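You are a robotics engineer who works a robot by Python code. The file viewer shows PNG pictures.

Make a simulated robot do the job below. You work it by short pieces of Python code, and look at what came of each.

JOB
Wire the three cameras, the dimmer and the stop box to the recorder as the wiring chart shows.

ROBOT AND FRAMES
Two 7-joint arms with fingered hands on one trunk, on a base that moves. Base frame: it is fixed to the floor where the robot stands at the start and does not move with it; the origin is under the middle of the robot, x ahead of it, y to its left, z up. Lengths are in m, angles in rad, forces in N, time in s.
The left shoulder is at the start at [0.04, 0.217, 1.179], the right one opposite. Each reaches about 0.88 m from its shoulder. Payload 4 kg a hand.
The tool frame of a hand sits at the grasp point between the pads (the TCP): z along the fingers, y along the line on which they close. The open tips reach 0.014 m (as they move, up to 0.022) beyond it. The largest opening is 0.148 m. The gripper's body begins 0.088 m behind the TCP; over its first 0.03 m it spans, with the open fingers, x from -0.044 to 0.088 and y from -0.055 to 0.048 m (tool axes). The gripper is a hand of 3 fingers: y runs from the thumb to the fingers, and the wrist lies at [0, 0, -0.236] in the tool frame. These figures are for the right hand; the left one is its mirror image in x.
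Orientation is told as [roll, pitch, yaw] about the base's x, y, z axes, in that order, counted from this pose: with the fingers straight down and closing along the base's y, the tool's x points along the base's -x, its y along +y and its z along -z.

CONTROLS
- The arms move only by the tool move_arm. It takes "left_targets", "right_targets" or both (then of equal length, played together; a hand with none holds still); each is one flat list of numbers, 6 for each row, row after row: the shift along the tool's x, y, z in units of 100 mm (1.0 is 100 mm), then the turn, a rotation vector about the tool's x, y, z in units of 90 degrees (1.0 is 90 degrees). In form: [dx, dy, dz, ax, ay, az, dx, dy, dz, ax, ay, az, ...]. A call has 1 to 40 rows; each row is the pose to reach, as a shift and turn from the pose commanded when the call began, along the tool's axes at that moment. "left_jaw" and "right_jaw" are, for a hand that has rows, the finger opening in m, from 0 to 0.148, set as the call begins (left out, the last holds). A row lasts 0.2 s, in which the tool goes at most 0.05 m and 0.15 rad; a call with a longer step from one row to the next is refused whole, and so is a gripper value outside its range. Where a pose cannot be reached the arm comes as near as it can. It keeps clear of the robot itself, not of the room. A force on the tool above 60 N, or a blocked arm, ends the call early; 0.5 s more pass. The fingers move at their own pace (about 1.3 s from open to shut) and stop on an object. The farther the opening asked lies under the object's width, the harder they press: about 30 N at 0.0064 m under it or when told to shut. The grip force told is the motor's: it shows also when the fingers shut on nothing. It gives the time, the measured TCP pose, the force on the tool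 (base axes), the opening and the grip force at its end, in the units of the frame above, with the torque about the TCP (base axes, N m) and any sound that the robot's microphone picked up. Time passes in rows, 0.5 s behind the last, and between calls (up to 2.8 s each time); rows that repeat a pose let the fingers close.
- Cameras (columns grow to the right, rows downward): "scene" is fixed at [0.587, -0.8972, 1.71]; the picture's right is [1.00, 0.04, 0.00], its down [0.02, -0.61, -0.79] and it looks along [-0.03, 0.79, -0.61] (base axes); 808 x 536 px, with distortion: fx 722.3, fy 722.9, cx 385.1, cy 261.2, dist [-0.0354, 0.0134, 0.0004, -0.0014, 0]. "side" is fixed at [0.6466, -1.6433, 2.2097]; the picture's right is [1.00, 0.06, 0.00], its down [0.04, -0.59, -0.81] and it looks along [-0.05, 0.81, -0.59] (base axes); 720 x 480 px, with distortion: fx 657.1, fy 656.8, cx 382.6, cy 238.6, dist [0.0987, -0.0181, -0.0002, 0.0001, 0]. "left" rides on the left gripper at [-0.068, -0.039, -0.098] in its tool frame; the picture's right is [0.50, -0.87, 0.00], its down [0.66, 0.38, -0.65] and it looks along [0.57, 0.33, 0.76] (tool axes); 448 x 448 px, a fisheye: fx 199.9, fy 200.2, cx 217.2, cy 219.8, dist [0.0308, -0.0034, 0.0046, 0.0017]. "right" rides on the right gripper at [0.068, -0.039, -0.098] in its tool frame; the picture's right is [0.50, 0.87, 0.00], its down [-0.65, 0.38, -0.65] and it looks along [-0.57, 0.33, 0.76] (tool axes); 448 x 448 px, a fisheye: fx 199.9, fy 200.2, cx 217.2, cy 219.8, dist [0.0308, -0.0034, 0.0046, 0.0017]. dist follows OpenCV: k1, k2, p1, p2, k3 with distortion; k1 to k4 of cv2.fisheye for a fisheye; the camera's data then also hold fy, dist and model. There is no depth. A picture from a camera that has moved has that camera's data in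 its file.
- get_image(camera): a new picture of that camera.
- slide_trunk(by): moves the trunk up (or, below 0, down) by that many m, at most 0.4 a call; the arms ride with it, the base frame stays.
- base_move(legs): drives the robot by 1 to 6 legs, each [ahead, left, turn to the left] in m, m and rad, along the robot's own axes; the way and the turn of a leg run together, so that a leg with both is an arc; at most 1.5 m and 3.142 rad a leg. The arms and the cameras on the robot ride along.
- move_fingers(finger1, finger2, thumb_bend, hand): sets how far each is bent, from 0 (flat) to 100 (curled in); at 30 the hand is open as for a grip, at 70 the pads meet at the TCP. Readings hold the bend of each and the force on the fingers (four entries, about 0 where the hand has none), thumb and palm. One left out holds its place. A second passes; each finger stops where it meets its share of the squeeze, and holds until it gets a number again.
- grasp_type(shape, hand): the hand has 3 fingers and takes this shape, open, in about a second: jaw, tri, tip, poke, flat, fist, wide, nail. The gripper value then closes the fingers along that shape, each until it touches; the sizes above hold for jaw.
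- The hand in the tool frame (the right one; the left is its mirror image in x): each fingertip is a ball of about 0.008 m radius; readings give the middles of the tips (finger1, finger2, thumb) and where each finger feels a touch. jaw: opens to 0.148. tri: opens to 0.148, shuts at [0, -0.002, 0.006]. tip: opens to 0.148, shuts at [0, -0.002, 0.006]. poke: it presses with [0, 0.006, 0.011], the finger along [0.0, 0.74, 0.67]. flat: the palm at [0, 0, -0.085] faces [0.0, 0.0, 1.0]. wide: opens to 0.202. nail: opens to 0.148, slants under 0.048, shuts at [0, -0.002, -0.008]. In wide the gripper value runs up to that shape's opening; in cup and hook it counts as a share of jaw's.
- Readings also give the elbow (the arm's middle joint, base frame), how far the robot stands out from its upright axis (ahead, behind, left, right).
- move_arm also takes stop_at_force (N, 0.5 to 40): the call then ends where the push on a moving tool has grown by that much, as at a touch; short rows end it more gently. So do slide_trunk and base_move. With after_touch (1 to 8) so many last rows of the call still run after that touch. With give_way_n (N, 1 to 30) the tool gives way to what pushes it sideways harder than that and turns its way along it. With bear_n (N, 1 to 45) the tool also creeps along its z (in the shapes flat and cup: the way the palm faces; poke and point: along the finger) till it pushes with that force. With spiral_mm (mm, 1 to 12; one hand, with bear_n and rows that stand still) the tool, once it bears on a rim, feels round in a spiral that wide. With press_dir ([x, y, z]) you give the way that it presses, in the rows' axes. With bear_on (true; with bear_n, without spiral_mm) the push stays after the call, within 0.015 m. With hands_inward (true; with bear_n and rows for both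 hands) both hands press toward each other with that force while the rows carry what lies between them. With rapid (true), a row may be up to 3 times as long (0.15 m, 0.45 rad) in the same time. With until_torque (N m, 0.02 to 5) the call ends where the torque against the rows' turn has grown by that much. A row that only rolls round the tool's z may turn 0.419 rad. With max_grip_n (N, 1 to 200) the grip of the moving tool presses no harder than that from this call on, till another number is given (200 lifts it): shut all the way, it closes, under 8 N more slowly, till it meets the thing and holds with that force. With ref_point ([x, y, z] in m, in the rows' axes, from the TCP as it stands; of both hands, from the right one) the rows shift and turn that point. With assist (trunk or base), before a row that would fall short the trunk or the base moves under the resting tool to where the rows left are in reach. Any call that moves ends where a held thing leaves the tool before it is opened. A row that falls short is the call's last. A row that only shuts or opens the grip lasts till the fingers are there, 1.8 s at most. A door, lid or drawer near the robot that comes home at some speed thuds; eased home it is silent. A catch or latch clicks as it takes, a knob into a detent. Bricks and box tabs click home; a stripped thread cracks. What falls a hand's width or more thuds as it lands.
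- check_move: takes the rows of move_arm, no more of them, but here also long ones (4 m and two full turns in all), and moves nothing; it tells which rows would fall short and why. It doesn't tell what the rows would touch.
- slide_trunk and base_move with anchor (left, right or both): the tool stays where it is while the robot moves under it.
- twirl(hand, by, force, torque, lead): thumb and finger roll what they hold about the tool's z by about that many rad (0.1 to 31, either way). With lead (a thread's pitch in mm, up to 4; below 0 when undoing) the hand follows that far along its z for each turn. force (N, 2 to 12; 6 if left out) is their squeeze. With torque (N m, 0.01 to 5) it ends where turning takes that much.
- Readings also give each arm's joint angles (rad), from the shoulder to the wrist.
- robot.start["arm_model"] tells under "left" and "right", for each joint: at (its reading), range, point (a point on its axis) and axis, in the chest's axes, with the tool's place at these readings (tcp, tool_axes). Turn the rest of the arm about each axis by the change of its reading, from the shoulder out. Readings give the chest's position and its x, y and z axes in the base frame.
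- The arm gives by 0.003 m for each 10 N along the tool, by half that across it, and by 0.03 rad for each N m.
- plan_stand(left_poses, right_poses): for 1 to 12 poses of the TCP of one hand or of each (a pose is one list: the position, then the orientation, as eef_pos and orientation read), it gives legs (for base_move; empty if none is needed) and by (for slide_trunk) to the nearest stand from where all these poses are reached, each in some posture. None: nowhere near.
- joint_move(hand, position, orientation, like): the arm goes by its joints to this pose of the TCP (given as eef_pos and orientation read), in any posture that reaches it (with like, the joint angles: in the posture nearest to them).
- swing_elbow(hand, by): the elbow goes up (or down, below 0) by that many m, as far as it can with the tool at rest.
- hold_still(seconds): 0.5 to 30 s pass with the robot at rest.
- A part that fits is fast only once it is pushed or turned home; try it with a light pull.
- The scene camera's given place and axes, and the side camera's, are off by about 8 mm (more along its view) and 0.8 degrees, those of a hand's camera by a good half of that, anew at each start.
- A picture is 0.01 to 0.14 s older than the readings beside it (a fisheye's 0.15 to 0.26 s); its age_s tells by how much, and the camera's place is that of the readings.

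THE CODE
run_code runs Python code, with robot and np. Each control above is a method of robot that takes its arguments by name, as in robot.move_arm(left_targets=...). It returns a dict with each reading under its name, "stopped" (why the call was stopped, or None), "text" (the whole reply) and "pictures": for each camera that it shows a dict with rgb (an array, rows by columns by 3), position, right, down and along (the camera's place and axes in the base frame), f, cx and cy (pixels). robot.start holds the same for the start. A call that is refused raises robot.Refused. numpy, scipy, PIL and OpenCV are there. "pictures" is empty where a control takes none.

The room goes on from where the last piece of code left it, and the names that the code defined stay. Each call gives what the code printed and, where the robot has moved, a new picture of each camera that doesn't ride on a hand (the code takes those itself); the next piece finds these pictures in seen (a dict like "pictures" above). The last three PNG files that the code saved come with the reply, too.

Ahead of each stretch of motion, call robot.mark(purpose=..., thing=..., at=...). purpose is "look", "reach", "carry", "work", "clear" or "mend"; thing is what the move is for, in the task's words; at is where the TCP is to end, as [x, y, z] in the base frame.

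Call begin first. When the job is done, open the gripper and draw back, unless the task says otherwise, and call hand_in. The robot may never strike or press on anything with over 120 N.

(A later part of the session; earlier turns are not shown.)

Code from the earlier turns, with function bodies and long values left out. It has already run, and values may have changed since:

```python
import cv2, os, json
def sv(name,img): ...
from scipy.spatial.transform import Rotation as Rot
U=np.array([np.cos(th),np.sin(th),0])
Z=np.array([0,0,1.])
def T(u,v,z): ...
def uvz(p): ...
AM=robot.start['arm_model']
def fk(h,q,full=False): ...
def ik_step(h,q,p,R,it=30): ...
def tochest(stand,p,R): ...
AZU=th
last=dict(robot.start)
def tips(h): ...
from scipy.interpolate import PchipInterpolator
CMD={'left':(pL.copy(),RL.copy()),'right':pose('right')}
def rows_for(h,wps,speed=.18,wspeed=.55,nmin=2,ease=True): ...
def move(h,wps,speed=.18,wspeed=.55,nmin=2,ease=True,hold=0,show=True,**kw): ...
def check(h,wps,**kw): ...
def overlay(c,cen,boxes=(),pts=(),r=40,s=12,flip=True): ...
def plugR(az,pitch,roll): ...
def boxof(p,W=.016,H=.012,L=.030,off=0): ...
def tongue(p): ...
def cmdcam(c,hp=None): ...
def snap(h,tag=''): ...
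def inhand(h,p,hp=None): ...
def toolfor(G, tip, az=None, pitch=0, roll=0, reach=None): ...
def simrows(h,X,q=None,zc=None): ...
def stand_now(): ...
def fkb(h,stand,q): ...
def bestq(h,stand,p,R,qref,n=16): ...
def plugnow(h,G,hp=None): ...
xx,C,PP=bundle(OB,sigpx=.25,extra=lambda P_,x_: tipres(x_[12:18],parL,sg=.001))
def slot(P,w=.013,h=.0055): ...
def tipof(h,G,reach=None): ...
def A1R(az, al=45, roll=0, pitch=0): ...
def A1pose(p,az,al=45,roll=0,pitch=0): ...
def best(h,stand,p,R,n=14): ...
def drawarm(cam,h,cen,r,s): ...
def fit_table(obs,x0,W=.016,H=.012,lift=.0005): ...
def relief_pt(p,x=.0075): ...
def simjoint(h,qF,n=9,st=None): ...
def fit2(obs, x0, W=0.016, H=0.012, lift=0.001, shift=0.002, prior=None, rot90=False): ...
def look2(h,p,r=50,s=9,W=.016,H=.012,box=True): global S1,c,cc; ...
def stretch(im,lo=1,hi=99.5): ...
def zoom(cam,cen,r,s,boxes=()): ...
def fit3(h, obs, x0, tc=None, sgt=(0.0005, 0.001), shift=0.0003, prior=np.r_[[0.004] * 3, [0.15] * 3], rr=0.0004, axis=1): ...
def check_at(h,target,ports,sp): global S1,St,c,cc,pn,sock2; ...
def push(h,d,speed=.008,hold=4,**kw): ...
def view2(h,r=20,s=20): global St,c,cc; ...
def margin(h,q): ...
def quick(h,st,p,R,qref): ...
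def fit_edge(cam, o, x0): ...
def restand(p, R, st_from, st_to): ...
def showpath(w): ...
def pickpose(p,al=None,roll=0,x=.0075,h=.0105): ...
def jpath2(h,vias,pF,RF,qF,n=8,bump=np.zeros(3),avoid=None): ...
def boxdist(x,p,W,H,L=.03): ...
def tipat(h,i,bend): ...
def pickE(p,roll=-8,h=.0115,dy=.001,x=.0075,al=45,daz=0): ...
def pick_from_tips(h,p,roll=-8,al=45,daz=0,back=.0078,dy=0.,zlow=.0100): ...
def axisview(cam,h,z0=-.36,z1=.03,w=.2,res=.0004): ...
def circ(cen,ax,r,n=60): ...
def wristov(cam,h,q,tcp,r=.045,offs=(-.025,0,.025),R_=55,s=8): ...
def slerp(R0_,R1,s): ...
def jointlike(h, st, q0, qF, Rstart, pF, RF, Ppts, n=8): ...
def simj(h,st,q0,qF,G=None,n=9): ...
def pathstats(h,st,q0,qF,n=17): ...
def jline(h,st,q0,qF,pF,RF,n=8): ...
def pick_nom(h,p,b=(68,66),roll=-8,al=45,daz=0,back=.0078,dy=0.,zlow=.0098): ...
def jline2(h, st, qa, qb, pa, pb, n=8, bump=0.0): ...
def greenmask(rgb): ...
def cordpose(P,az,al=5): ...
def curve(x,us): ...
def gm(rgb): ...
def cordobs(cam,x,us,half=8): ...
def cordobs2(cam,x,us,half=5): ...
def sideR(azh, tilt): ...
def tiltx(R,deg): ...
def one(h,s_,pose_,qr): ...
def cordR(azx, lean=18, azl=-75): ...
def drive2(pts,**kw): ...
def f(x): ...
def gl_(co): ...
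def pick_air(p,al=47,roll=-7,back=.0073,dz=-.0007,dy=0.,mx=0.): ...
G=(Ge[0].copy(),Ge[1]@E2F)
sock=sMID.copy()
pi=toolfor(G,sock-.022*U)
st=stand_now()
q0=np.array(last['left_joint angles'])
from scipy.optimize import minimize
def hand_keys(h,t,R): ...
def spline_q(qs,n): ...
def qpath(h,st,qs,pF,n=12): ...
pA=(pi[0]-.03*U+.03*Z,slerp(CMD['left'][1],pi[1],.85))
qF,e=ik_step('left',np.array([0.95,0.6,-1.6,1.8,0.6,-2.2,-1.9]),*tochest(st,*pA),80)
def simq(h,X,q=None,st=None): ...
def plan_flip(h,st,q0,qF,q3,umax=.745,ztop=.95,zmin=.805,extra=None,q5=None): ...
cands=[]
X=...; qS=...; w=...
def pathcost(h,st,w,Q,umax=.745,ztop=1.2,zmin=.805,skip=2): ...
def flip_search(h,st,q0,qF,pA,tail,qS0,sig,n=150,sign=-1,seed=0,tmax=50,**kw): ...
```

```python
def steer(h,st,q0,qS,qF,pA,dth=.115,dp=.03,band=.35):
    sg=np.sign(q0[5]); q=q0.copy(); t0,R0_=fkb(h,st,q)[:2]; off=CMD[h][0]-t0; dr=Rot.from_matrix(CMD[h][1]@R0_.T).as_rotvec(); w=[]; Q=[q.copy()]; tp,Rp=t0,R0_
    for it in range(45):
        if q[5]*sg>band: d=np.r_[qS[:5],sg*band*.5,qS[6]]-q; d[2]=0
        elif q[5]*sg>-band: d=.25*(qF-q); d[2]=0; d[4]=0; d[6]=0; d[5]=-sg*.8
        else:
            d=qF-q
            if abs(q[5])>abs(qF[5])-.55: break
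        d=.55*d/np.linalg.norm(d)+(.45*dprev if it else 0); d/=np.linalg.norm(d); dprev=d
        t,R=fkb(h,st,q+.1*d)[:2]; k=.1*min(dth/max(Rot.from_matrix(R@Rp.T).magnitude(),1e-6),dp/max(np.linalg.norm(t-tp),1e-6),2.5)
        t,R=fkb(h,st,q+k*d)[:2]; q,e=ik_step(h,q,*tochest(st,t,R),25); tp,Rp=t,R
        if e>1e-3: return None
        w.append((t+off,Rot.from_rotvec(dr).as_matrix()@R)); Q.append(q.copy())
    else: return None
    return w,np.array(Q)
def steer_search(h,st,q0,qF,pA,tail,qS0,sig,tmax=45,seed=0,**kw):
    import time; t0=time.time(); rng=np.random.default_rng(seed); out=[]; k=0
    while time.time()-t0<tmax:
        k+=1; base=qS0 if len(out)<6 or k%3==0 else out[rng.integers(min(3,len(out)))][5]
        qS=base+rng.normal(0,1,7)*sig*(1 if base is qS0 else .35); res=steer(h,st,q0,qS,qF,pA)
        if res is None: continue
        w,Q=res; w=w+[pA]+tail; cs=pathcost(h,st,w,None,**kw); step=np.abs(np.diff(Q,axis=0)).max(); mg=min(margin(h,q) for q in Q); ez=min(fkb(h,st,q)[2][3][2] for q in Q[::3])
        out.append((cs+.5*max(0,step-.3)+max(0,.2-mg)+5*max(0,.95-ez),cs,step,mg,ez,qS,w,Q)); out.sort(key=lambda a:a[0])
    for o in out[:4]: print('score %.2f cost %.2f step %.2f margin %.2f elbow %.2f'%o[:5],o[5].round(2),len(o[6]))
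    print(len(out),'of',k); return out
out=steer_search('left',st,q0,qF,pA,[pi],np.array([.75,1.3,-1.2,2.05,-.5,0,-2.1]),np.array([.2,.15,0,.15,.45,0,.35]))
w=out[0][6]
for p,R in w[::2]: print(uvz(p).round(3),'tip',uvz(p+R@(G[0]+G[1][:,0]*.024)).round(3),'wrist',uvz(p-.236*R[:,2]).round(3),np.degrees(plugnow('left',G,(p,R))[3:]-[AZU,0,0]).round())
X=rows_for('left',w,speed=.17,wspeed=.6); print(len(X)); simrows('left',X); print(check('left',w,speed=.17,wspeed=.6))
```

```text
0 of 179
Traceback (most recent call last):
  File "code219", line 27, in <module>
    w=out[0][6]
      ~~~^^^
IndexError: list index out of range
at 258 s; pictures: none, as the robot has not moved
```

```python
import inspect
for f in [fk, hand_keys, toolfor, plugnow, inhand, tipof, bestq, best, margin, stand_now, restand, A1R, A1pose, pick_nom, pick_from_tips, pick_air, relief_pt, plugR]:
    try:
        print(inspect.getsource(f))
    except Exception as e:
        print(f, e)
print(AM['left']); print(stand_now()); print(G); print(sock, uvz(sock))
print({k:v for k,v in last.items() if k not in('text',)})
```

```text
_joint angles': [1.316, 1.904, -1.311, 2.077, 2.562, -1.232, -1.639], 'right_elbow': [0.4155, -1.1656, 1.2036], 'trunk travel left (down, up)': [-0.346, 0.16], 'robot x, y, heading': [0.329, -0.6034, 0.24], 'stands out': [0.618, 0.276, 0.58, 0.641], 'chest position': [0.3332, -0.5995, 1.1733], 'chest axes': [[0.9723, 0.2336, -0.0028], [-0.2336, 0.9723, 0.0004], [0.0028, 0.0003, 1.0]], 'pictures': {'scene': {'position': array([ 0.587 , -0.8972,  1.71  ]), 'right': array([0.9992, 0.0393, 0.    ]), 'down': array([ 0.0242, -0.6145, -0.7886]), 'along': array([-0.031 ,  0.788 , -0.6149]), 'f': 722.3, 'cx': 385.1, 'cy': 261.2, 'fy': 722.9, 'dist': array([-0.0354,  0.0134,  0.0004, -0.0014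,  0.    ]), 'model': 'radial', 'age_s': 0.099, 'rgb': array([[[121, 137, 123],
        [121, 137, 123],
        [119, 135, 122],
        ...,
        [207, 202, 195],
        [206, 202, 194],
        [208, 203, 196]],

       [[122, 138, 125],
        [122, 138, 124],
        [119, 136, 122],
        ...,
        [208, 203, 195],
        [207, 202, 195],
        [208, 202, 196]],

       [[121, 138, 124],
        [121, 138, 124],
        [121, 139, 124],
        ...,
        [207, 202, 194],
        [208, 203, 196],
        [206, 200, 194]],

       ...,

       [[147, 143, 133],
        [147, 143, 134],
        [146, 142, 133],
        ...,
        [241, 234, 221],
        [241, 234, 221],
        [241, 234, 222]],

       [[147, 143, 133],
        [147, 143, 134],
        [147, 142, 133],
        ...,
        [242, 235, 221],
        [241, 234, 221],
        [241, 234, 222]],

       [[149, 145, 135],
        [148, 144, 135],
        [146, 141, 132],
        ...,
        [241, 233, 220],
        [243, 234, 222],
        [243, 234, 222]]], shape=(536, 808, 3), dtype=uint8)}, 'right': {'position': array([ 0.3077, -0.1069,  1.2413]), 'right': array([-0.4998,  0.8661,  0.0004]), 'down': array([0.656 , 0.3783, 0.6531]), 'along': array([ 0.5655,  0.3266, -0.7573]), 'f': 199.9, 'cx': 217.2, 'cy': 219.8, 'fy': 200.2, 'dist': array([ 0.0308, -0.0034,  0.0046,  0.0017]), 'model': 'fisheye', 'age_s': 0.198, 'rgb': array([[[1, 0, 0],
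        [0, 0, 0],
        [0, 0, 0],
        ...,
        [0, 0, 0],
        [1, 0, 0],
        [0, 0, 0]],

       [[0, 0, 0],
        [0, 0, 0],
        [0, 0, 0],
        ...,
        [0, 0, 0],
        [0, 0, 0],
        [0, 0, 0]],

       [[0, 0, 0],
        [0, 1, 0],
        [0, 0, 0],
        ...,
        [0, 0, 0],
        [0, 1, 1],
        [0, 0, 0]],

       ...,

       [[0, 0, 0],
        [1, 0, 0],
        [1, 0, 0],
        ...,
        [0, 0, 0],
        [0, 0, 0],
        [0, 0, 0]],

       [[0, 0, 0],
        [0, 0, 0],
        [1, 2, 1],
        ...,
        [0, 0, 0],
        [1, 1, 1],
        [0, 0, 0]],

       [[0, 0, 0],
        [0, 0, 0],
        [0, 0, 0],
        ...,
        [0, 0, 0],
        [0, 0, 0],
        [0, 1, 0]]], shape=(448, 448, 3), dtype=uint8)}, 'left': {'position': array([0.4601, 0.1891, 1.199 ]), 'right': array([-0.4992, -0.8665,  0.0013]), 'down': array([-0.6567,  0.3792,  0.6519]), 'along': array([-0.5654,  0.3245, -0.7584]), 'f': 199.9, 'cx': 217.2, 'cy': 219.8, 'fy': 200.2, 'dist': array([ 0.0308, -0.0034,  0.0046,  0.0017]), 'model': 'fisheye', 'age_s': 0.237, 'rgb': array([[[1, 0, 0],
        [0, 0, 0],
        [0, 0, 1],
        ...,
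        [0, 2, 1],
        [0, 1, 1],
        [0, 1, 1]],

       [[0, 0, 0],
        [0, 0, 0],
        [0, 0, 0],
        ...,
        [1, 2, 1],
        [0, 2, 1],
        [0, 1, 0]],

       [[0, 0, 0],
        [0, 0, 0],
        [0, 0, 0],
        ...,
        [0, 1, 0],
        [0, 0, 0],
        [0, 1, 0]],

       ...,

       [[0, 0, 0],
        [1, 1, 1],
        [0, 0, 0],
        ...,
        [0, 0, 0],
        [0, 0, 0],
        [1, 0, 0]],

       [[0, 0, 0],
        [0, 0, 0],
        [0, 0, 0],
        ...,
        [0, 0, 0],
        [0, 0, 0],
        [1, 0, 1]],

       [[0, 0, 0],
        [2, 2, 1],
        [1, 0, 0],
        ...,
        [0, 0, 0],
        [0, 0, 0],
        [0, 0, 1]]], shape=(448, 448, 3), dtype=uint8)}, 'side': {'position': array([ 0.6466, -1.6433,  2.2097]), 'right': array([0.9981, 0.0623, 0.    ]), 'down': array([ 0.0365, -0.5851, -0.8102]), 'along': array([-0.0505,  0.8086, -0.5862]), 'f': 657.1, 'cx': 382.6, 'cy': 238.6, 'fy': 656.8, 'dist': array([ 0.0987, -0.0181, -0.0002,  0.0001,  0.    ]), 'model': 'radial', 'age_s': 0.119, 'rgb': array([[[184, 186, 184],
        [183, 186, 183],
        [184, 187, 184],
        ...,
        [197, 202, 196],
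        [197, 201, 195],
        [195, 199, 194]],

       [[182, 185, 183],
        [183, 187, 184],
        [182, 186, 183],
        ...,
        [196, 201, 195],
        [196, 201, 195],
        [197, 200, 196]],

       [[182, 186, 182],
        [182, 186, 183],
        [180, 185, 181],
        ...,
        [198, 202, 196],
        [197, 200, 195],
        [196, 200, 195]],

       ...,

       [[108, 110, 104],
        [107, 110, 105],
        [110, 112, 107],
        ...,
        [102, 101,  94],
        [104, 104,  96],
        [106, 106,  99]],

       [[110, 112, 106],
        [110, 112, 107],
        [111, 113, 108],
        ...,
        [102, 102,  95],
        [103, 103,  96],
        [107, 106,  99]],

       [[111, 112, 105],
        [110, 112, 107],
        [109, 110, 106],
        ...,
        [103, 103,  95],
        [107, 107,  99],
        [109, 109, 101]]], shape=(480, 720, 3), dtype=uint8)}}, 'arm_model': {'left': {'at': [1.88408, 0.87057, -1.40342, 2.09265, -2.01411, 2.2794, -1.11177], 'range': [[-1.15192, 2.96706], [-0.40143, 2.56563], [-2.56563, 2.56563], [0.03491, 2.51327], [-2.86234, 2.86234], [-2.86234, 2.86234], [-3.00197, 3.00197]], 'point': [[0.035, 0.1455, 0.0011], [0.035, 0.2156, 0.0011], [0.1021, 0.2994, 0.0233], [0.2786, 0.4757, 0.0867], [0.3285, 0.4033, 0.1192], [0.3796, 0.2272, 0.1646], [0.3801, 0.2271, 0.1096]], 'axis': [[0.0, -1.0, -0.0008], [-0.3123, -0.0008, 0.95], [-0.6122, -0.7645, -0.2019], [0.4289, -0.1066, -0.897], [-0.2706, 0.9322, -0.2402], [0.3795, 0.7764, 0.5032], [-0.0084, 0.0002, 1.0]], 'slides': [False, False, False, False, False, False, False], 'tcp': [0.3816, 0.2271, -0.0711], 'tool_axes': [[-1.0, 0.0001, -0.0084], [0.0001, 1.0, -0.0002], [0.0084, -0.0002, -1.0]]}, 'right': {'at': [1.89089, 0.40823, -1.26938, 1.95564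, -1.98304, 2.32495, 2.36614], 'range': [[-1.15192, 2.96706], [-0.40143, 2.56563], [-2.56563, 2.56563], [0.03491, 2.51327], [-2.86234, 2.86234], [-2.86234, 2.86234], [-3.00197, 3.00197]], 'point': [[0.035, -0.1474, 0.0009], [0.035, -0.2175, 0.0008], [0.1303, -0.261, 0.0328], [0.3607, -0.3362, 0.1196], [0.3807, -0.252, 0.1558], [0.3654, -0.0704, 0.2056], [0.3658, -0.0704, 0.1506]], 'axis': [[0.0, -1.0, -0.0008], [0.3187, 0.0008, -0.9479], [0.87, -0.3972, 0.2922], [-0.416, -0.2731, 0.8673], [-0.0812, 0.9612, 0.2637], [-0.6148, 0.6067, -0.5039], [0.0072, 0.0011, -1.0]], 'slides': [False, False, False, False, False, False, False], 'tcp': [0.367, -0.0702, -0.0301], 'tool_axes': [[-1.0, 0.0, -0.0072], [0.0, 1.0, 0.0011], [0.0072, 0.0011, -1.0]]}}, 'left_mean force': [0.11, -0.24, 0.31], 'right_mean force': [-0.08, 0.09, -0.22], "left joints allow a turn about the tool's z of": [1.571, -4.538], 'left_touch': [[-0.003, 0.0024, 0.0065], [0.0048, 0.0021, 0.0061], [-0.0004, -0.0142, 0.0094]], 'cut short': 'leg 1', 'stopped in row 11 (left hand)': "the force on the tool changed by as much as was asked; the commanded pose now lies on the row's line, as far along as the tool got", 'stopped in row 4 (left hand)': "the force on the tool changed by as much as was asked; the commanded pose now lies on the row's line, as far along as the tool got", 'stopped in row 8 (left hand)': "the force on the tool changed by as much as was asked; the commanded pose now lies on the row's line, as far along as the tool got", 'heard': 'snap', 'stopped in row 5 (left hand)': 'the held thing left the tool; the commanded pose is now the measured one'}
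at 258 s; pictures: none, as the robot has not moved
```

```python
print(stand_now()); print(G); print(sock, uvz(sock))
```

```text
(0.329, -0.6034, 0.24, 1.1733)
(array([ 0.0029, -0.0114,  0.0265]), array([[-0.0111, -0.0216, -0.9997],
       [-0.5944,  0.8041, -0.0107],
       [ 0.8041,  0.5942, -0.0217]]))
[ 0.8987 -0.1121  0.834 ] [ 0.779 -0.462  0.834]
at 258 s; pictures: none, as the robot has not moved
```

```python
S=robot.get_image(camera='scene')['pictures']['scene']
sv('a.png',cv2.resize(S['rgb'],None,fx=1.7,fy=1.7,interpolation=cv2.INTER_CUBIC))
D=robot.get_image(camera='side')['pictures']['side']
sv('b.png',cv2.resize(D['rgb'],None,fx=1.7,fy=1.7,interpolation=cv2.INTER_CUBIC))
st=stand_now(); q0=np.array(last['left_joint angles'])
t,R,pts,axs=fkb('left',st,q0)
for i in range(7): print(i,uvz(pts[i]).round(3),uvz(axs[i]).round(2))
print(uvz(t), [uvz(R[:,i]).round(2) for i in range(3)])
t,R,pts,axs=fkb('left',st,np.array([0.76,0.48,-1.38,1.45,0.2,-2.24,-2.05]))
for i in range(7): print(i,uvz(pts[i]).round(3),uvz(axs[i]).round(2))
print(uvz(t), [uvz(R[:,i]).round(2) for i in range(3)])
print(best('left',st,*pi,n=30))
```

```text
0 [ 0.12  -0.547  1.174] [-0.17 -0.99 -0.  ]
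1 [ 0.132 -0.478  1.174] [ 0.63 -0.11  0.77]
2 [ 0.194 -0.397  1.135] [-0.56 -0.74  0.36]
3 [ 0.362 -0.224  1.046] [-0.15 -0.33 -0.93]
4 [ 0.454 -0.242  1.037] [-0.88  0.47 -0.03]
5 [ 0.62  -0.331  1.042] [-0.03  0.99 -0.17]
6 [ 0.621 -0.366  1.   ] [-0.02  0.64  0.77]
[ 0.6243 -0.4819  0.8611] [array([-0.98, -0.16,  0.11]), array([-0.2 ,  0.75, -0.63]), array([ 0.02, -0.64, -0.77])]
0 [ 0.12  -0.547  1.174] [-0.17 -0.99 -0.  ]
1 [ 0.132 -0.478  1.174] [ 0.71 -0.12  0.69]
2 [ 0.207 -0.44   1.104] [-0.68 -0.35  0.64]
3 [ 0.39  -0.378  0.935] [-0.67 -0.05 -0.74]
4 [ 0.443 -0.443  0.892] [-0.38  0.89  0.27]
5 [ 0.514 -0.61   0.841] [-0.86  0.32 -0.39]
6 [ 0.558 -0.578  0.84 ] [-0.81 -0.59  0.02]
[ 0.7038 -0.4707  0.8354] [array([-0.02, -0.01, -1.  ]), array([-0.59,  0.81, -0.  ]), array([ 0.81,  0.59, -0.02])]
{1: (np.float64(0.74), [0.66, 0.46, -1.2, 1.45, 1.69, 2.12, -0.53]), -1: (np.float64(0.68), [0.72, 0.47, -1.3, 1.45, 0.11, -2.19, -2.12])}
at 258 s; pictures: a.png, b.png
```

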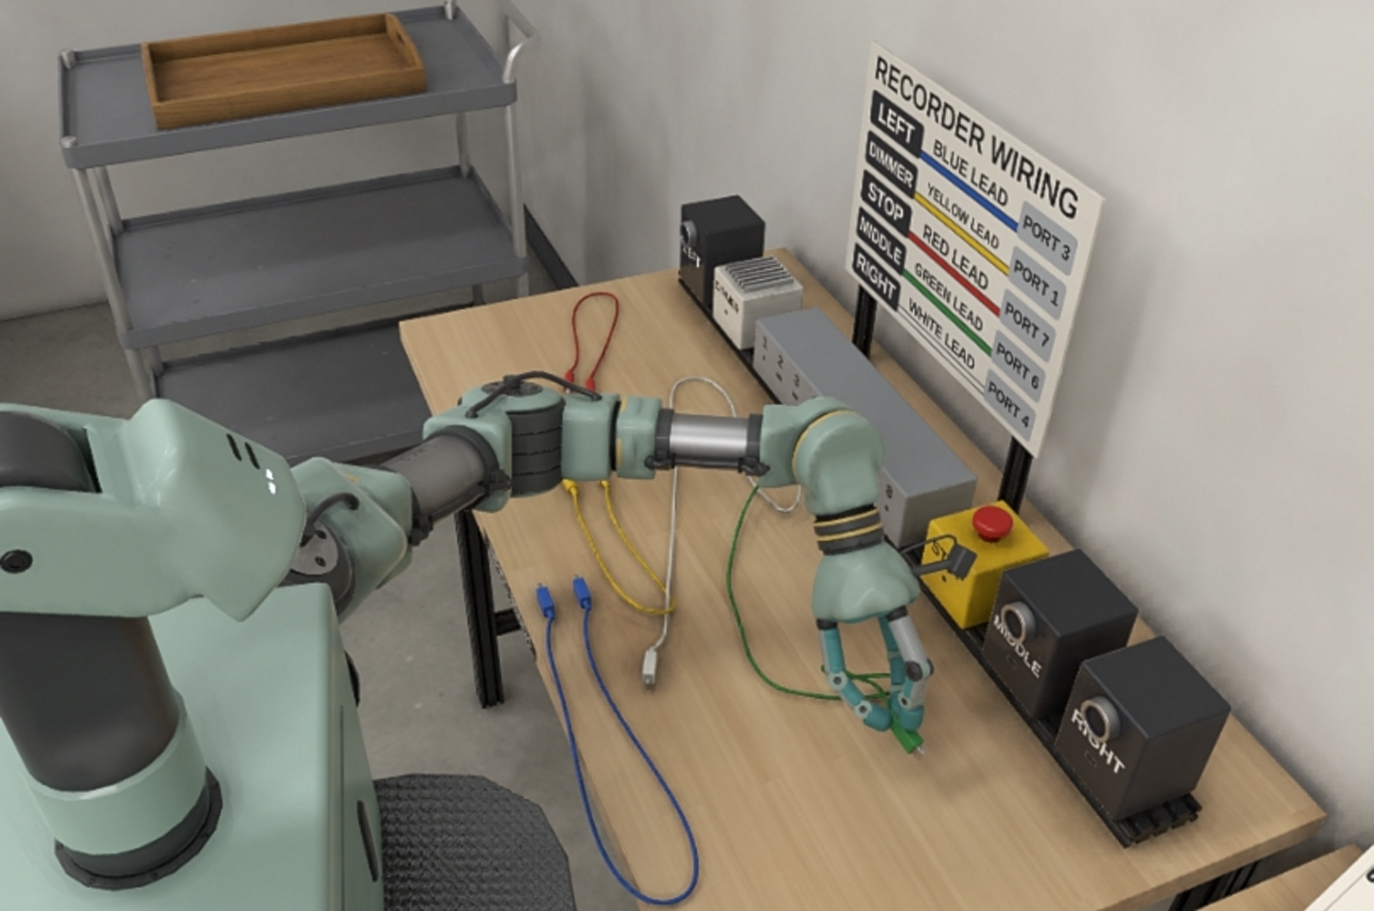

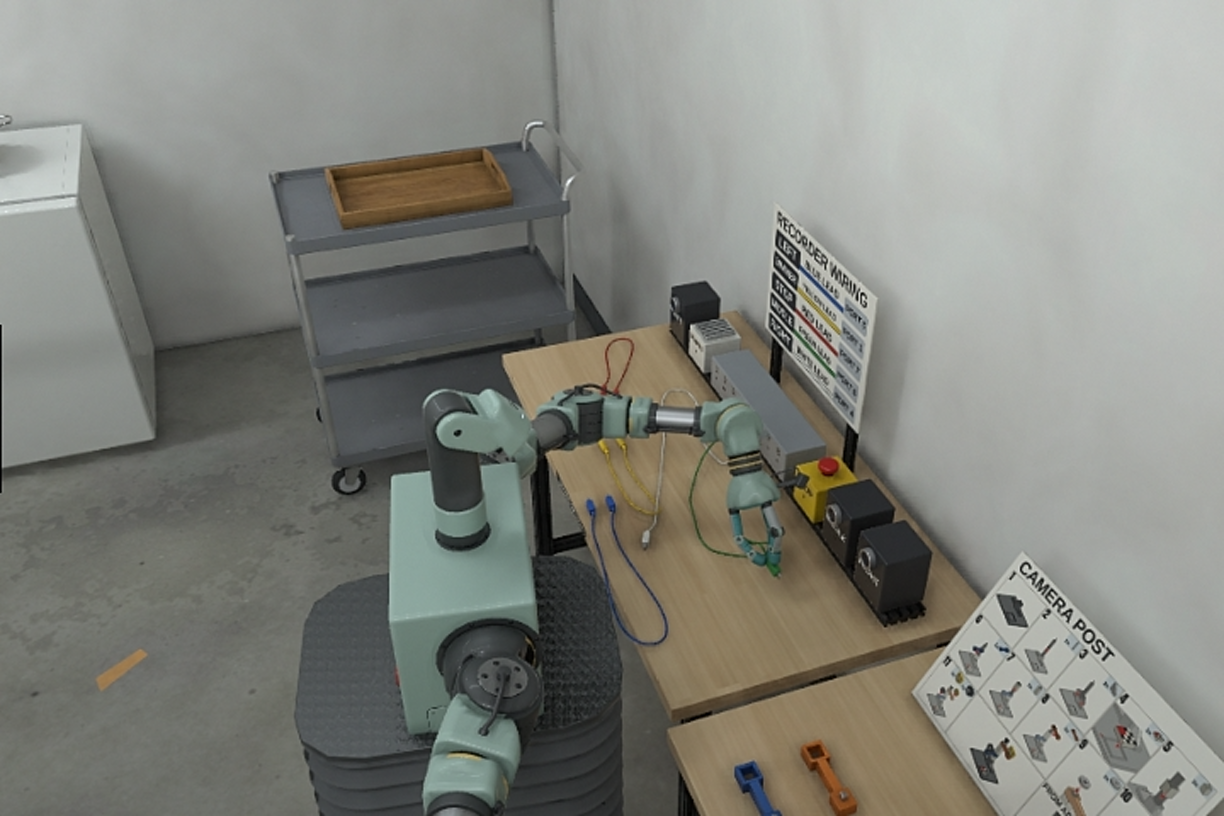

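```python
import time
def _K(a): return np.array([[0,-a[2],a[1]],[a[2],0,-a[0]],[-a[1],a[0],0]])
FM={}
for h_ in('left','right'):
    m=AM[h_]; ax=np.array(m['axis']); ax=ax/np.linalg.norm(ax,axis=1)[:,None]
    FM[h_]=dict(ax=ax,K=np.array([_K(a) for a in ax]),K2=np.array([_K(a)@_K(a) for a in ax]),p=np.array(m['point']),at=np.array(m['at']),tcp=np.array(m['tcp']),Rt=np.array(m['tool_axes']).T,rg=np.array(m['range']))
def fkN(h,Q):
    m=FM[h]; N=len(Q); R=np.tile(np.eye(3),(N,1,1)); t=np.zeros((N,3)); P=np.zeros((N,7,3)); A=np.zeros((N,7,3)); d=Q-m['at']
    for i in range(7):
        P[:,i]=R@m['p'][i]+t; A[:,i]=R@m['ax'][i]
        Ri=np.eye(3)+np.sin(d[:,i])[:,None,None]*m['K'][i]+(1-np.cos(d[:,i]))[:,None,None]*m['K2'][i]
        R=R@Ri; t=P[:,i]-R@m['p'][i]
    return R@m['tcp']+t,R@m['Rt'],P,A
def ikN(h,Q,p,R,it=4,wj=None,drift=None,damp=1e-4):
    m=FM[h]; mid=m['rg'].mean(1); hr=(m['rg'][:,1]-m['rg'][:,0])/2
    for k in range(it):
        t,Rt,P,A=fkN(h,Q); E=R@Rt.transpose(0,2,1)
        e=np.c_[p-t,.15*np.c_[E[:,2,1]-E[:,1,2],E[:,0,2]-E[:,2,0],E[:,1,0]-E[:,0,1]]]
        J=np.concatenate([np.cross(A,t[:,None]-P),A*.3],2).transpose(0,2,1)
        s=(Q-mid)/hr; W=(1 if wj is None else wj)/(1+8*s**8); JW=J*W[:,None,:]
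        Ji=JW.transpose(0,2,1)@np.linalg.inv(JW@J.transpose(0,2,1)+damp*np.eye(6))
        dq=(Ji@e[:,:,None])[:,:,0]
        if k==0:
            z=-.02*s**5+(0 if drift is None else drift); dq+=z-(Ji@(J@z[:,:,None]))[:,:,0]
        dq*=np.minimum(1,.2/np.abs(dq).max(1))[:,None]; Q=np.clip(Q+dq,m['rg'][:,0]+.02,m['rg'][:,1]-.02)
    return Q,np.linalg.norm(e,axis=1)
def variants(n,seed=0,sd=.012):
    rng=np.random.default_rng(seed); wj=np.exp(rng.normal(0,.4,(n,7))); dr=np.zeros((n,7)); dr[:,:3]=rng.normal(0,sd,(n,3)); wj[0]=1; dr[0]=0; return wj,dr
def simN(h,st,Xs,q0,nv=12,sub=2,p0R0=None,seed=0):
    # Xs: (paths, rows, 6); returns joint histories (paths, variants, steps, 7) and errors
    p0,R0_=p0R0 or CMD[h]; t0,Rq=fkb(h,st,q0)[:2]; Rz=Rot.from_euler('z',st[2]).as_matrix(); o=np.array([st[0],st[1],st[3]])
    n,r,_=Xs.shape; X=np.concatenate([np.zeros((n,1,6)),Xs],1); wj,dr=variants(nv,seed); wj=np.tile(wj,(n,1)); dr=np.tile(dr,(n,1)); Q=np.tile(q0,(n*nv,1)); H=[];EE=[]
    for i in range(r):
        for k in range(1,sub+1):
            x=X[:,i]+(X[:,i+1]-X[:,i])*k/sub
            p=((t0+x[:,:3]@R0_.T/10)-o)@Rz; R=Rz.T@R0_@Rot.from_rotvec(x[:,3:]*np.pi/2).as_matrix()@R0_.T@Rq
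            Q,e=ikN(h,Q,np.repeat(p,nv,0),np.repeat(R,nv,0),4,wj,dr); H.append(Q); EE.append(e)
    return np.array(H).transpose(1,0,2).reshape(n,nv,-1,7),np.array(EE).T.reshape(n,nv,-1)
def rowsN(h,wps,n):
    p0,R0_=CMD[h]; ps=np.array([np.zeros(3)]+[R0_.T@(p-p0) for p,R in wps]); rs=np.array([np.zeros(3)]+[Rot.from_matrix(R0_.T@R).as_rotvec() for p,R in wps])
    dt=np.maximum(np.maximum(np.linalg.norm(np.diff(ps,axis=0),axis=1)/.15,np.linalg.norm(np.diff(rs,axis=0),axis=1)/.55),1e-4); tt=np.r_[0,np.cumsum(dt)]
    s=np.linspace(0,1,n+1); s=.5*s+.5*(3*s**2-2*s**3); X=PchipInterpolator(tt,np.c_[ps,rs])(s*tt[-1])[1:].copy(); X[:,:3]*=10; X[:,3:]/=np.pi/2; return X,tt[-1]
h='left'; p0,R0_=CMD[h]; print(uvz(pA[0]),uvz(pi[0]),Rot.from_matrix(R0_.T@pi[1]).magnitude())
def mk(x):
    w=[]
    for k,s in enumerate((.25,.55)):
        R=Rot.from_rotvec(T(*x[6*k+3:6*k+6])).as_matrix()@R0_@Rot.from_rotvec(s*Rot.from_matrix(R0_.T@pi[1]).as_rotvec()).as_matrix()
        w.append((T(*x[6*k:6*k+3]),R))
    return w+[pA]
x=np.array([.62,-.48,.9,0,0,0,.63,-.48,.9,0,0,0.])
t0=time.time(); X,tt=rowsN(h,mk(x),24); H,E=simN(h,st,X[None],q0); print(time.time()-t0,tt); print(H[0,0,::4].round(2)); print(H[0,:,-1].round(2),E.max(2).round(4))
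```

```text
[ 0.6749 -0.4685  0.8674] [ 0.7049 -0.4685  0.8374] 1.9467134446347296
0.2062387466430664 3.008557141708218
[[ 0.87  0.99 -0.88  1.47 -1.78  1.49 -1.37]
 [ 0.86  1.04 -0.88  1.6  -1.85  1.42 -1.22]
 [ 0.87  1.09 -0.88  1.76 -1.96  1.36 -1.03]
 [ 0.89  1.12 -0.92  1.91 -2.14  1.33 -0.83]
 [ 0.94  1.14 -1.01  2.04 -2.38  1.35 -0.62]
 [ 1.03  1.13 -1.16  2.15 -2.66  1.42 -0.42]
 [ 1.33  1.1  -1.6   2.23 -2.84  1.47 -0.15]
 [ 1.94  0.79 -2.5   2.28 -2.84  1.41  0.51]
 [ 1.97  0.54 -2.55  2.27 -2.84  1.59  0.73]
 [ 1.93  0.35 -2.55  2.22 -2.84  1.72  0.85]
 [ 1.88  0.22 -2.55  2.14 -2.84  1.81  0.9 ]
 [ 1.82  0.14 -2.55  2.05 -2.84  1.89  0.89]]
[[ 1.78  0.11 -2.55  1.99 -2.84  1.93  0.88]
 [ 1.74  0.16 -2.55  1.97 -2.84  2.    0.77]
 [ 1.75  0.15 -2.55  1.98 -2.84  1.98  0.8 ]
 [ 1.79  0.1  -2.55  1.99 -2.84  1.91  0.9 ]
 [ 1.76  0.14 -2.55  1.98 -2.84  1.98  0.81]
 [ 1.74  0.17 -2.55  1.97 -2.84  2.02  0.75]
 [ 1.75  0.16 -2.55  1.98 -2.84  2.    0.78]
 [ 1.73  0.18 -2.55  1.97 -2.84  2.04  0.73]
 [ 1.76  0.14 -2.55  1.98 -2.84  1.97  0.81]
 [ 1.74  0.17 -2.55  1.97 -2.84  2.02  0.75]
 [ 1.76  0.14 -2.55  1.98 -2.84  1.97  0.81]
 [ 1.87 -0.01 -2.55  2.06 -2.84  1.79  1.09]] [[0.1468 0.1323 0.1343 0.1519 0.135  0.1328 0.1333 0.1331 0.1357 0.1327 0.136  0.2181]]
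at 258 s; pictures: none, as the robot has not moved
```

```python
def geomcost(h,X,umax=.745,ztop=1.2,zmin=.81,tailskip=2):
    p0,R0_=CMD[h]; P=p0+X[:,:3]@R0_.T/10; R=R0_@Rot.from_rotvec(X[:,3:]*np.pi/2).as_matrix()
    K,rr=hand_keys(h,np.zeros(3),np.eye(3)); W=P[:,None]+np.einsum('nij,kj->nki',R,K); W=W[:len(W)-tailskip]
    return 400*np.sum(np.clip(np.minimum(W@U+rr-umax,ztop+rr-W[...,2]),0,None)**2)+400*np.sum(np.clip(zmin+rr-W[...,2],0,None)**2)
def cem(h,st,q0,mk,x0,sig,qT,iters=8,pop=60,nv=6,n=24,seed=0,tmax=55,gk={},wl=.3):
    rng=np.random.default_rng(seed); mu=np.array(x0,float); Cv=np.diag(np.array(sig)**2); t0=time.time(); bestx=(1e9,None); rg=FM[h]['rg']
    for it in range(iters):
        xs=rng.multivariate_normal(mu,Cv,pop); xs[0]=mu
        if bestx[1] is not None: xs[1]=bestx[1]
        o=[rowsN(h,mk(x),n) for x in xs]; Xs=np.array([a for a,b in o]); L=np.array([b for a,b in o])
        H,E=simN(h,st,Xs,q0,nv=nv,seed=it)
        fl_=(H[:,:,-1,5]*qT[5]>0); step=np.abs(np.diff(H,axis=2)).max((2,3)); mn=np.abs(H[...,5]).min(2); mg=np.minimum(H-rg[:,0],rg[:,1]-H).min((2,3))
        trav=np.abs(np.diff(H,axis=2)).sum(2)
        c=((~fl_)*(2+2*mn)+2*np.clip(step-.12,0,.6)+.15*np.minimum(np.abs(H[:,:,-1]-qT).sum(2),8)+np.clip(.25-mg,0,None)*2+10*np.minimum(E.max(2),.05)+.03*trav.sum(2)).mean(1)+wl*L+np.array([geomcost(h,X,**gk) for X in Xs])
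        i=np.argsort(c); el=xs[i[:max(6,pop//6)]]; d=el-mu; mu=el.mean(0); Cv=.55*Cv+.45*(d.T@d/len(el))
        bestx=(c[i[0]],xs[i[0]]); print(it,'best %.2f'%c[i[0]],'flip %.2f'%fl_[i[0]].mean(),'step %.2f'%step[i[0]].mean(),'L %.1f'%L[i[0]],'popflip %.2f'%fl_.mean())
        if time.time()-t0>tmax: break
    return bestx[1],mu,Cv
qT=np.array([0.8,0.6,-1.45,1.7,0.4,-2.25,-2.0])
sig=np.array([.04,.04,.03,.5,.5,.5]*2)
xb,mu,Cv=cem('left',st,q0,mk,np.array([.60,-.48,.9,-.5,-.3,0,.60,-.48,.9,-.3,-.2,0]),sig,qT,iters=25,pop=70,nv=5)
print(xb.round(3))
X,tt=rowsN(h,mk(xb),24); H,E=simN(h,st,X[None],q0,nv=20,seed=99); print(H[0,0,::3].round(2)); print((H[0,:,-1,5]<0).mean(),geomcost(h,X))
```

```text
0 best 3.62 flip 0.80 step 0.22 L 5.8 popflip 0.13
1 best 3.31 flip 0.80 step 0.23 L 5.2 popflip 0.18
2 best 2.40 flip 1.00 step 0.22 L 5.2 popflip 0.37
3 best 3.27 flip 0.80 step 0.15 L 5.2 popflip 0.53
4 best 2.33 flip 1.00 step 0.19 L 5.2 popflip 0.74
5 best 3.69 flip 0.80 step 0.30 L 5.3 popflip 0.51
6 best 2.48 flip 1.00 step 0.17 L 5.8 popflip 0.89
7 best 2.76 flip 1.00 step 0.22 L 6.0 popflip 0.73
8 best 3.35 flip 0.80 step 0.17 L 5.5 popflip 0.80
9 best 2.50 flip 1.00 step 0.18 L 5.5 popflip 0.93
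10 best 2.27 flip 1.00 step 0.15 L 5.3 popflip 0.97
11 best 2.10 flip 1.00 step 0.13 L 4.9 popflip 1.00
12 best 3.13 flip 0.80 step 0.14 L 4.4 popflip 0.78
13 best 2.17 flip 1.00 step 0.13 L 5.0 popflip 0.89
14 best 2.01 flip 1.00 step 0.14 L 4.6 popflip 0.97
15 best 2.16 flip 1.00 step 0.17 L 5.1 popflip 0.85
16 best 1.98 flip 1.00 step 0.14 L 4.5 popflip 0.99
17 best 2.22 flip 1.00 step 0.22 L 4.8 popflip 0.58
18 best 1.93 flip 1.00 step 0.16 L 4.3 popflip 1.00
19 best 1.91 flip 1.00 step 0.16 L 4.3 popflip 0.80
20 best 3.19 flip 0.80 step 0.17 L 5.0 popflip 0.48
21 best 2.16 flip 1.00 step 0.20 L 4.8 popflip 0.77
22 best 2.00 flip 1.00 step 0.16 L 4.5 popflip 0.91
23 best 1.98 flip 1.00 step 0.17 L 4.6 popflip 0.84
24 best 1.95 flip 1.00 step 0.17 L 4.3 popflip 0.83
[ 0.496 -0.365  0.873 -0.441  0.058 -0.121  0.557 -0.442  0.846 -0.685  0.032 -0.448]
[[ 0.83  1.02 -0.86  1.48 -1.73  1.49 -1.4 ]
 [ 0.69  1.16 -0.78  1.59 -1.61  1.41 -1.43]
 [ 0.5   1.32 -0.69  1.7  -1.43  1.27 -1.49]
 [ 0.28  1.49 -0.64  1.78 -1.15  1.04 -1.61]
 [ 0.15  1.63 -0.71  1.84 -0.8   0.79 -1.83]
 [ 0.18  1.68 -0.85  1.9  -0.51  0.62 -2.05]
 [ 0.21  1.55 -0.86  1.98 -0.49  0.29 -2.03]
 [ 0.35  1.43 -1.01  2.03 -0.61 -0.01 -1.87]
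 [ 0.54  1.4  -1.22  2.08 -0.45 -0.29 -1.93]
 [ 0.62  1.33 -1.3   2.13 -0.27 -0.57 -2.02]
 [ 0.68  1.25 -1.33  2.17 -0.1  -0.87 -2.1 ]
 [ 0.71  1.15 -1.33  2.18  0.05 -1.18 -2.15]
 [ 0.73  1.03 -1.32  2.17  0.18 -1.49 -2.17]
 [ 0.74  0.91 -1.3   2.12  0.28 -1.76 -2.19]
 [ 0.73  0.81 -1.26  2.05  0.35 -1.99 -2.21]
 [ 0.71  0.71 -1.22  1.97  0.38 -2.16 -2.22]]
0.85 0.0
at 258 s; pictures: none, as the robot has not moved
```

```python
def cem(h,st,q0,mk,x0,sig,qT,iters=8,pop=60,nv=6,n=24,seed=0,tmax=55,gk={},wl=.3,extra=None,Cv=None):
    rng=np.random.default_rng(seed); mu=np.array(x0,float); Cv=np.diag(np.array(sig)**2) if Cv is None else Cv; t0=time.time(); bestx=(1e9,None); rg=FM[h]['rg']
    for it in range(iters):
        xs=rng.multivariate_normal(mu,Cv,pop); xs[0]=mu
        if bestx[1] is not None: xs[1]=bestx[1]
        o=[rowsN(h,mk(x),n) for x in xs]; Xs=np.array([a for a,b in o]); L=np.array([b for a,b in o])
        H,E=simN(h,st,Xs,q0,nv=nv,seed=5)
        fl_=(H[:,:,-1,5]*qT[5]>0); step=np.abs(np.diff(H,axis=2)).max((2,3)); mn=np.abs(H[...,5]).min(2); mg=np.minimum(H-rg[:,0],rg[:,1]-H).min((2,3))
        trav=np.abs(np.diff(H,axis=2)).sum(2)
        c=((~fl_)*(2+2*mn)+2*np.clip(step-.12,0,.6)+.15*np.minimum(np.abs(H[:,:,-1]-qT).sum(2),8)+np.clip(.25-mg,0,None)*2+10*np.minimum(E.max(2),.05)+.03*trav.sum(2)).mean(1)+wl*L+np.array([geomcost(h,X,**gk) for X in Xs])
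        if extra: c=c+np.array([extra(x) for x in xs])
        i=np.argsort(c); el=xs[i[:max(6,pop//6)]]; d=el-mu; mu=el.mean(0); Cv=.6*Cv+.4*(d.T@d/len(el))
        bestx=(c[i[0]],xs[i[0]])
        if time.time()-t0>tmax: break
    print(it,'best %.2f'%c[i[0]],'flip %.2f'%fl_[i[0]].mean(),'step %.2f'%step[i[0]].mean(),'L %.1f'%L[i[0]],'popflip %.2f'%fl_.mean())
    return bestx[1],mu,Cv
ex=lambda x:30*(max(0,.87-x[2])+max(0,.87-x[8]))
xb2,mu,Cv=cem('left',st,q0,mk,xb,sig*.4,qT,iters=25,pop=48,nv=16,extra=ex)
print(xb2.round(3))
X,tt=rowsN(h,mk(xb2),24); H,E=simN(h,st,X[None],q0,nv=40,seed=99); print(H[0,0,::3].round(2)); print((H[0,:,-1,5]<0).mean(),geomcost(h,X))
def rolltest(h,wps,ang,**kw):
    X=rows_for(h,wps,**kw); p,R=wps[-1]; p0,R0_=CMD[h]; n=int(np.ceil(abs(ang)/1.1))
    Y=[np.r_[R0_.T@(p+.08*Z-p0)*10,Rot.from_matrix(R0_.T@R@Rot.from_rotvec([0,0,ang*k/n]).as_matrix()).as_rotvec()/(np.pi/2)] for k in range(0,n+1)]
    print(len(X),'rows +',len(Y)); return robot.check_move(**{h+'_targets':[float(a) for a in np.r_[X,Y].ravel()]})['text']
print(check('left',mk(xb2),speed=.15))
print(rolltest('left',mk(xb2),-4.0,speed=.15))
print(rolltest('left',mk(xb2),+1.5,speed=.15))
```

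```text
21 best 1.78 flip 1.00 step 0.14 L 4.0 popflip 1.00
[ 0.51  -0.374  0.883 -0.258 -0.164 -0.235  0.541 -0.426  0.87  -0.653  0.065 -0.494]
[[ 0.83  1.03 -0.86  1.5  -1.75  1.48 -1.4 ]
 [ 0.7   1.18 -0.78  1.66 -1.67  1.36 -1.43]
 [ 0.51  1.35 -0.7   1.8  -1.52  1.15 -1.48]
 [ 0.31  1.54 -0.68  1.9  -1.28  0.85 -1.58]
 [ 0.25  1.67 -0.78  1.98 -0.95  0.56 -1.78]
 [ 0.35  1.69 -0.98  2.03 -0.65  0.36 -2.01]
 [ 0.4   1.57 -1.05  2.06 -0.46  0.14 -2.08]
 [ 0.49  1.5  -1.14  2.1  -0.38 -0.08 -2.07]
 [ 0.56  1.44 -1.21  2.14 -0.26 -0.31 -2.1 ]
 [ 0.6   1.37 -1.24  2.18 -0.15 -0.56 -2.13]
 [ 0.63  1.29 -1.26  2.21 -0.03 -0.83 -2.16]
 [ 0.66  1.18 -1.26  2.22  0.09 -1.12 -2.18]
 [ 0.69  1.07 -1.26  2.21  0.2  -1.43 -2.2 ]
 [ 0.7   0.94 -1.24  2.16  0.29 -1.71 -2.22]
 [ 0.7   0.82 -1.22  2.09  0.35 -1.96 -2.23]
 [ 0.69  0.71 -1.19  1.99  0.37 -2.14 -2.25]]
0.95 0.0
every row is in reach
left fingertips at the last pose, as now bent (base frame): [[0.808, -0.151, 0.872], [0.806, -0.155, 0.857], [0.826, -0.166, 0.866]]
20 rows + 5
left hand would fall short: row 25 (row 25: joint 6, 7 at its end (1 is at the shoulder); short by 0.002 m and 1.798 rad; another posture of the arm reaches the last pose; with assist the robot looks for a place from which the rows are in reach)
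left fingertips at the last pose, as now bent (base frame): [[0.816, -0.16, 0.942], [0.807, -0.15, 0.952], [0.798, -0.15, 0.929]]
20 rows + 3
every row is in reach
left fingertips at the last pose, as now bent (base frame): [[0.816, -0.158, 0.949], [0.803, -0.149, 0.947], [0.809, -0.16, 0.925]]
at 258 s; pictures: scene, side
```

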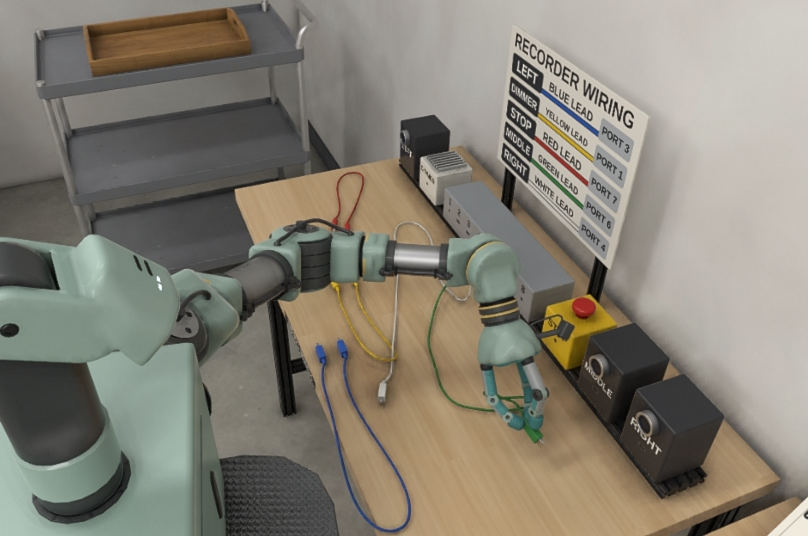

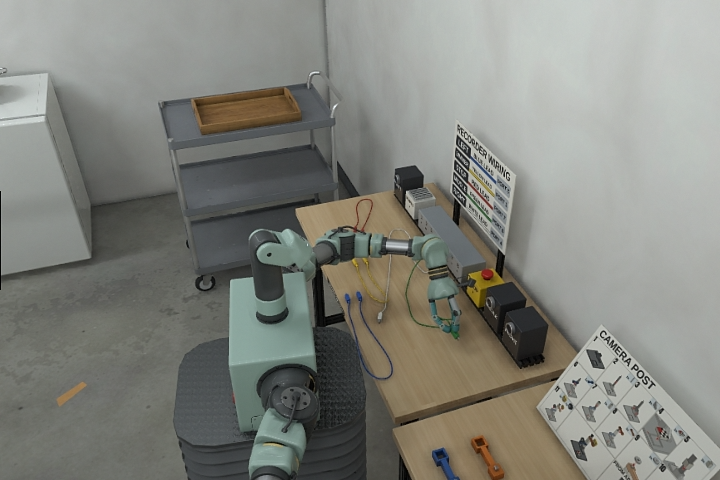

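```python
def rolltest(h,wps,ang,n=14,**kw):
    X=rows_for(h,wps,**kw); p,R=wps[-1]; p0,R0_=CMD[h]; prev=X[-1,3:]*np.pi/2; Y=[]
    for k in range(1,n+1):
        r=Rot.from_matrix(R0_.T@R@Rot.from_rotvec([0,0,ang*k/n]).as_matrix()).as_rotvec(); r2=r*(1-2*np.pi/np.linalg.norm(r))
        r=r if np.linalg.norm(r-prev)<np.linalg.norm(r2-prev) else r2; prev=r
        Y.append(np.r_[R0_.T@(p-p0)*10,r/(np.pi/2)])
    print(len(X),'rows +',len(Y),'x %.2f'%(ang/n)); return robot.check_move(**{h+'_targets':[float(a) for a in np.r_[X,Y].ravel()]})['text'].split('\nleft fing')[0].split('\nright fing')[0]
for a in(-4.8,-3.6,3.0,1.5): print(a,rolltest('left',mk(xb2),a,n=16,speed=.15))
```

```text
20 rows + 16 x -0.30
-4.8 every row is in reach
20 rows + 16 x -0.23
-3.6 every row is in reach
20 rows + 16 x 0.19
3.0 left hand would fall short: row 31, 32, 33, 34, 35, 36 (row 31: joint 3, 7 at its end (1 is at the shoulder); short by 0.002 m and 0.209 rad; another posture of the arm reaches the last pose; with assist the robot looks for a place from which the rows are in reach)
20 rows + 16 x 0.09
1.5 every row is in reach
at 258 s; pictures: scene, side
```

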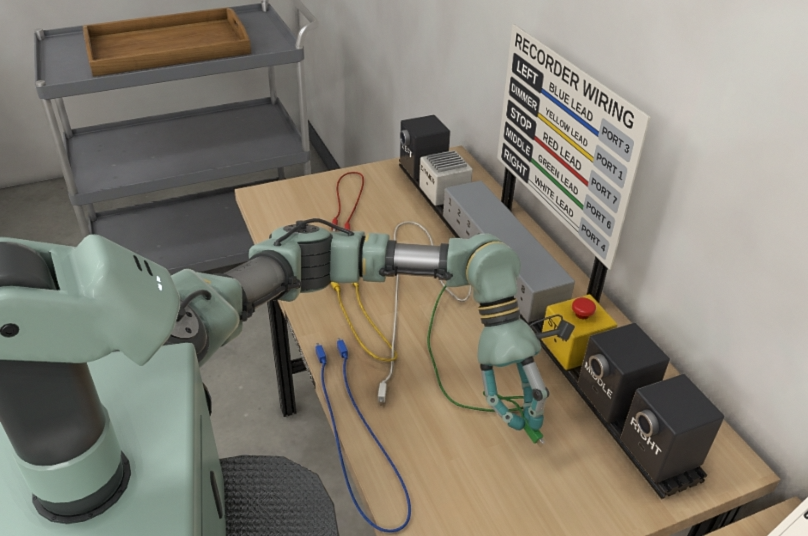

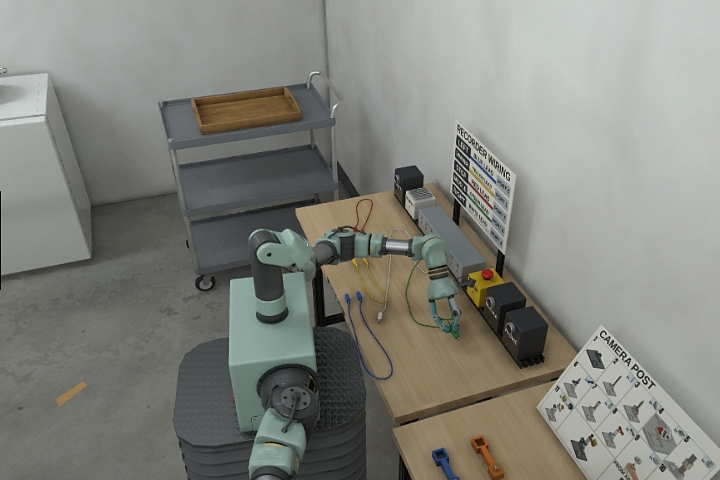

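```python
robot.mark(purpose='carry',thing='green plug to the MIDDLE camera socket',at=[float(a) for a in pi[0]])
r=move('left',mk(xb2),speed=.15); tips('left')
qn=np.array(last['left_joint angles'])
if qn[5]<-1.5 and not r['stopped']:
    t,R,pts,axs=fkb('left',stand_now(),qn); print('elbow',uvz(pts[3]).round(3),'wrist',uvz(pts[5]).round(3),'ax6',uvz(axs[5]).round(2))
```

```text
t 262.8 left uvz [ 0.6764 -0.4683  0.8675] F [-0.6 -0.3 -0.2] w 0.0089 gf 14.1 q [ 0.86  0.69 -1.42  1.92  0.59 -2.35 -2.01]
  rows 20 err mm [1.5 0.2 0.1] rot [-0.006  0.004  0.004]
bend [71.0, 70.0, 64.0] rho [0.0082 0.0086 0.0195] z [0.004  0.0049 0.0057] ff [12.5, 13.8, 0.0, 0.0, 1.1, 0.1] w 0.0089 gf 14.1 {'left_touch': [[-0.0032, 0.0005, 0.0048], [0.0041, 0.0012, 0.0045], [0.0009, -0.0139, 0.01]]}
elbow [ 0.396 -0.311  0.982] wrist [ 0.468 -0.577  0.937] ax6 [-0.89  0.38 -0.26]
at 263 s; pictures: scene, side
```

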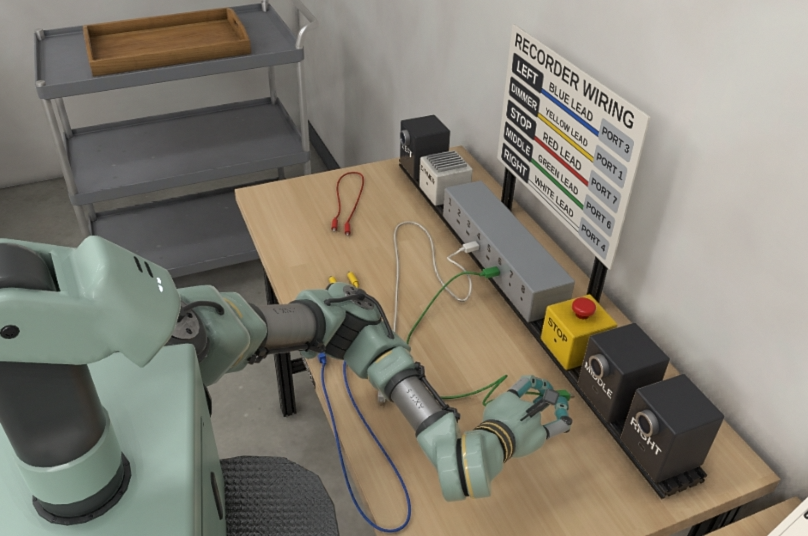

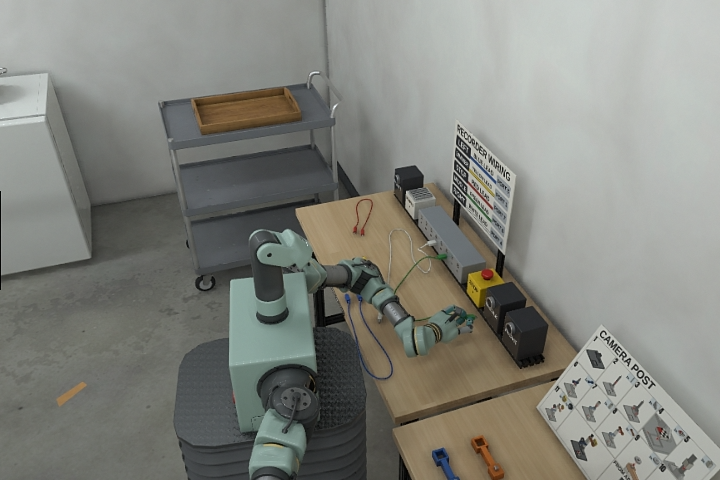

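```python
cA=snap('left','midA'); ccA=cmdcam(cA); pn=plugnow('left',G)
imA=stretch(overlay(ccA,sock-.02*U,[boxof(pn),tongue(pn),slot(sock)],r=90,s=5,flip=False))
SA=dict(C['S'],rgb=robot.get_image(camera='scene')['pictures']['scene']['rgb'])
sv('a.png',np.hstack([imA,cv2.resize(cA['rgb'],(900,900),interpolation=cv2.INTER_CUBIC)]))
print(check('left',[pi],speed=.08))
```

```text
crop origin 157 65 scale 5 size 900 
every row is in reach
left fingertips at the last pose, as now bent (base frame): [[0.834, -0.141, 0.844], [0.834, -0.141, 0.828], [0.855, -0.151, 0.836]]
at 263 s; pictures: scene, side, a.png
```

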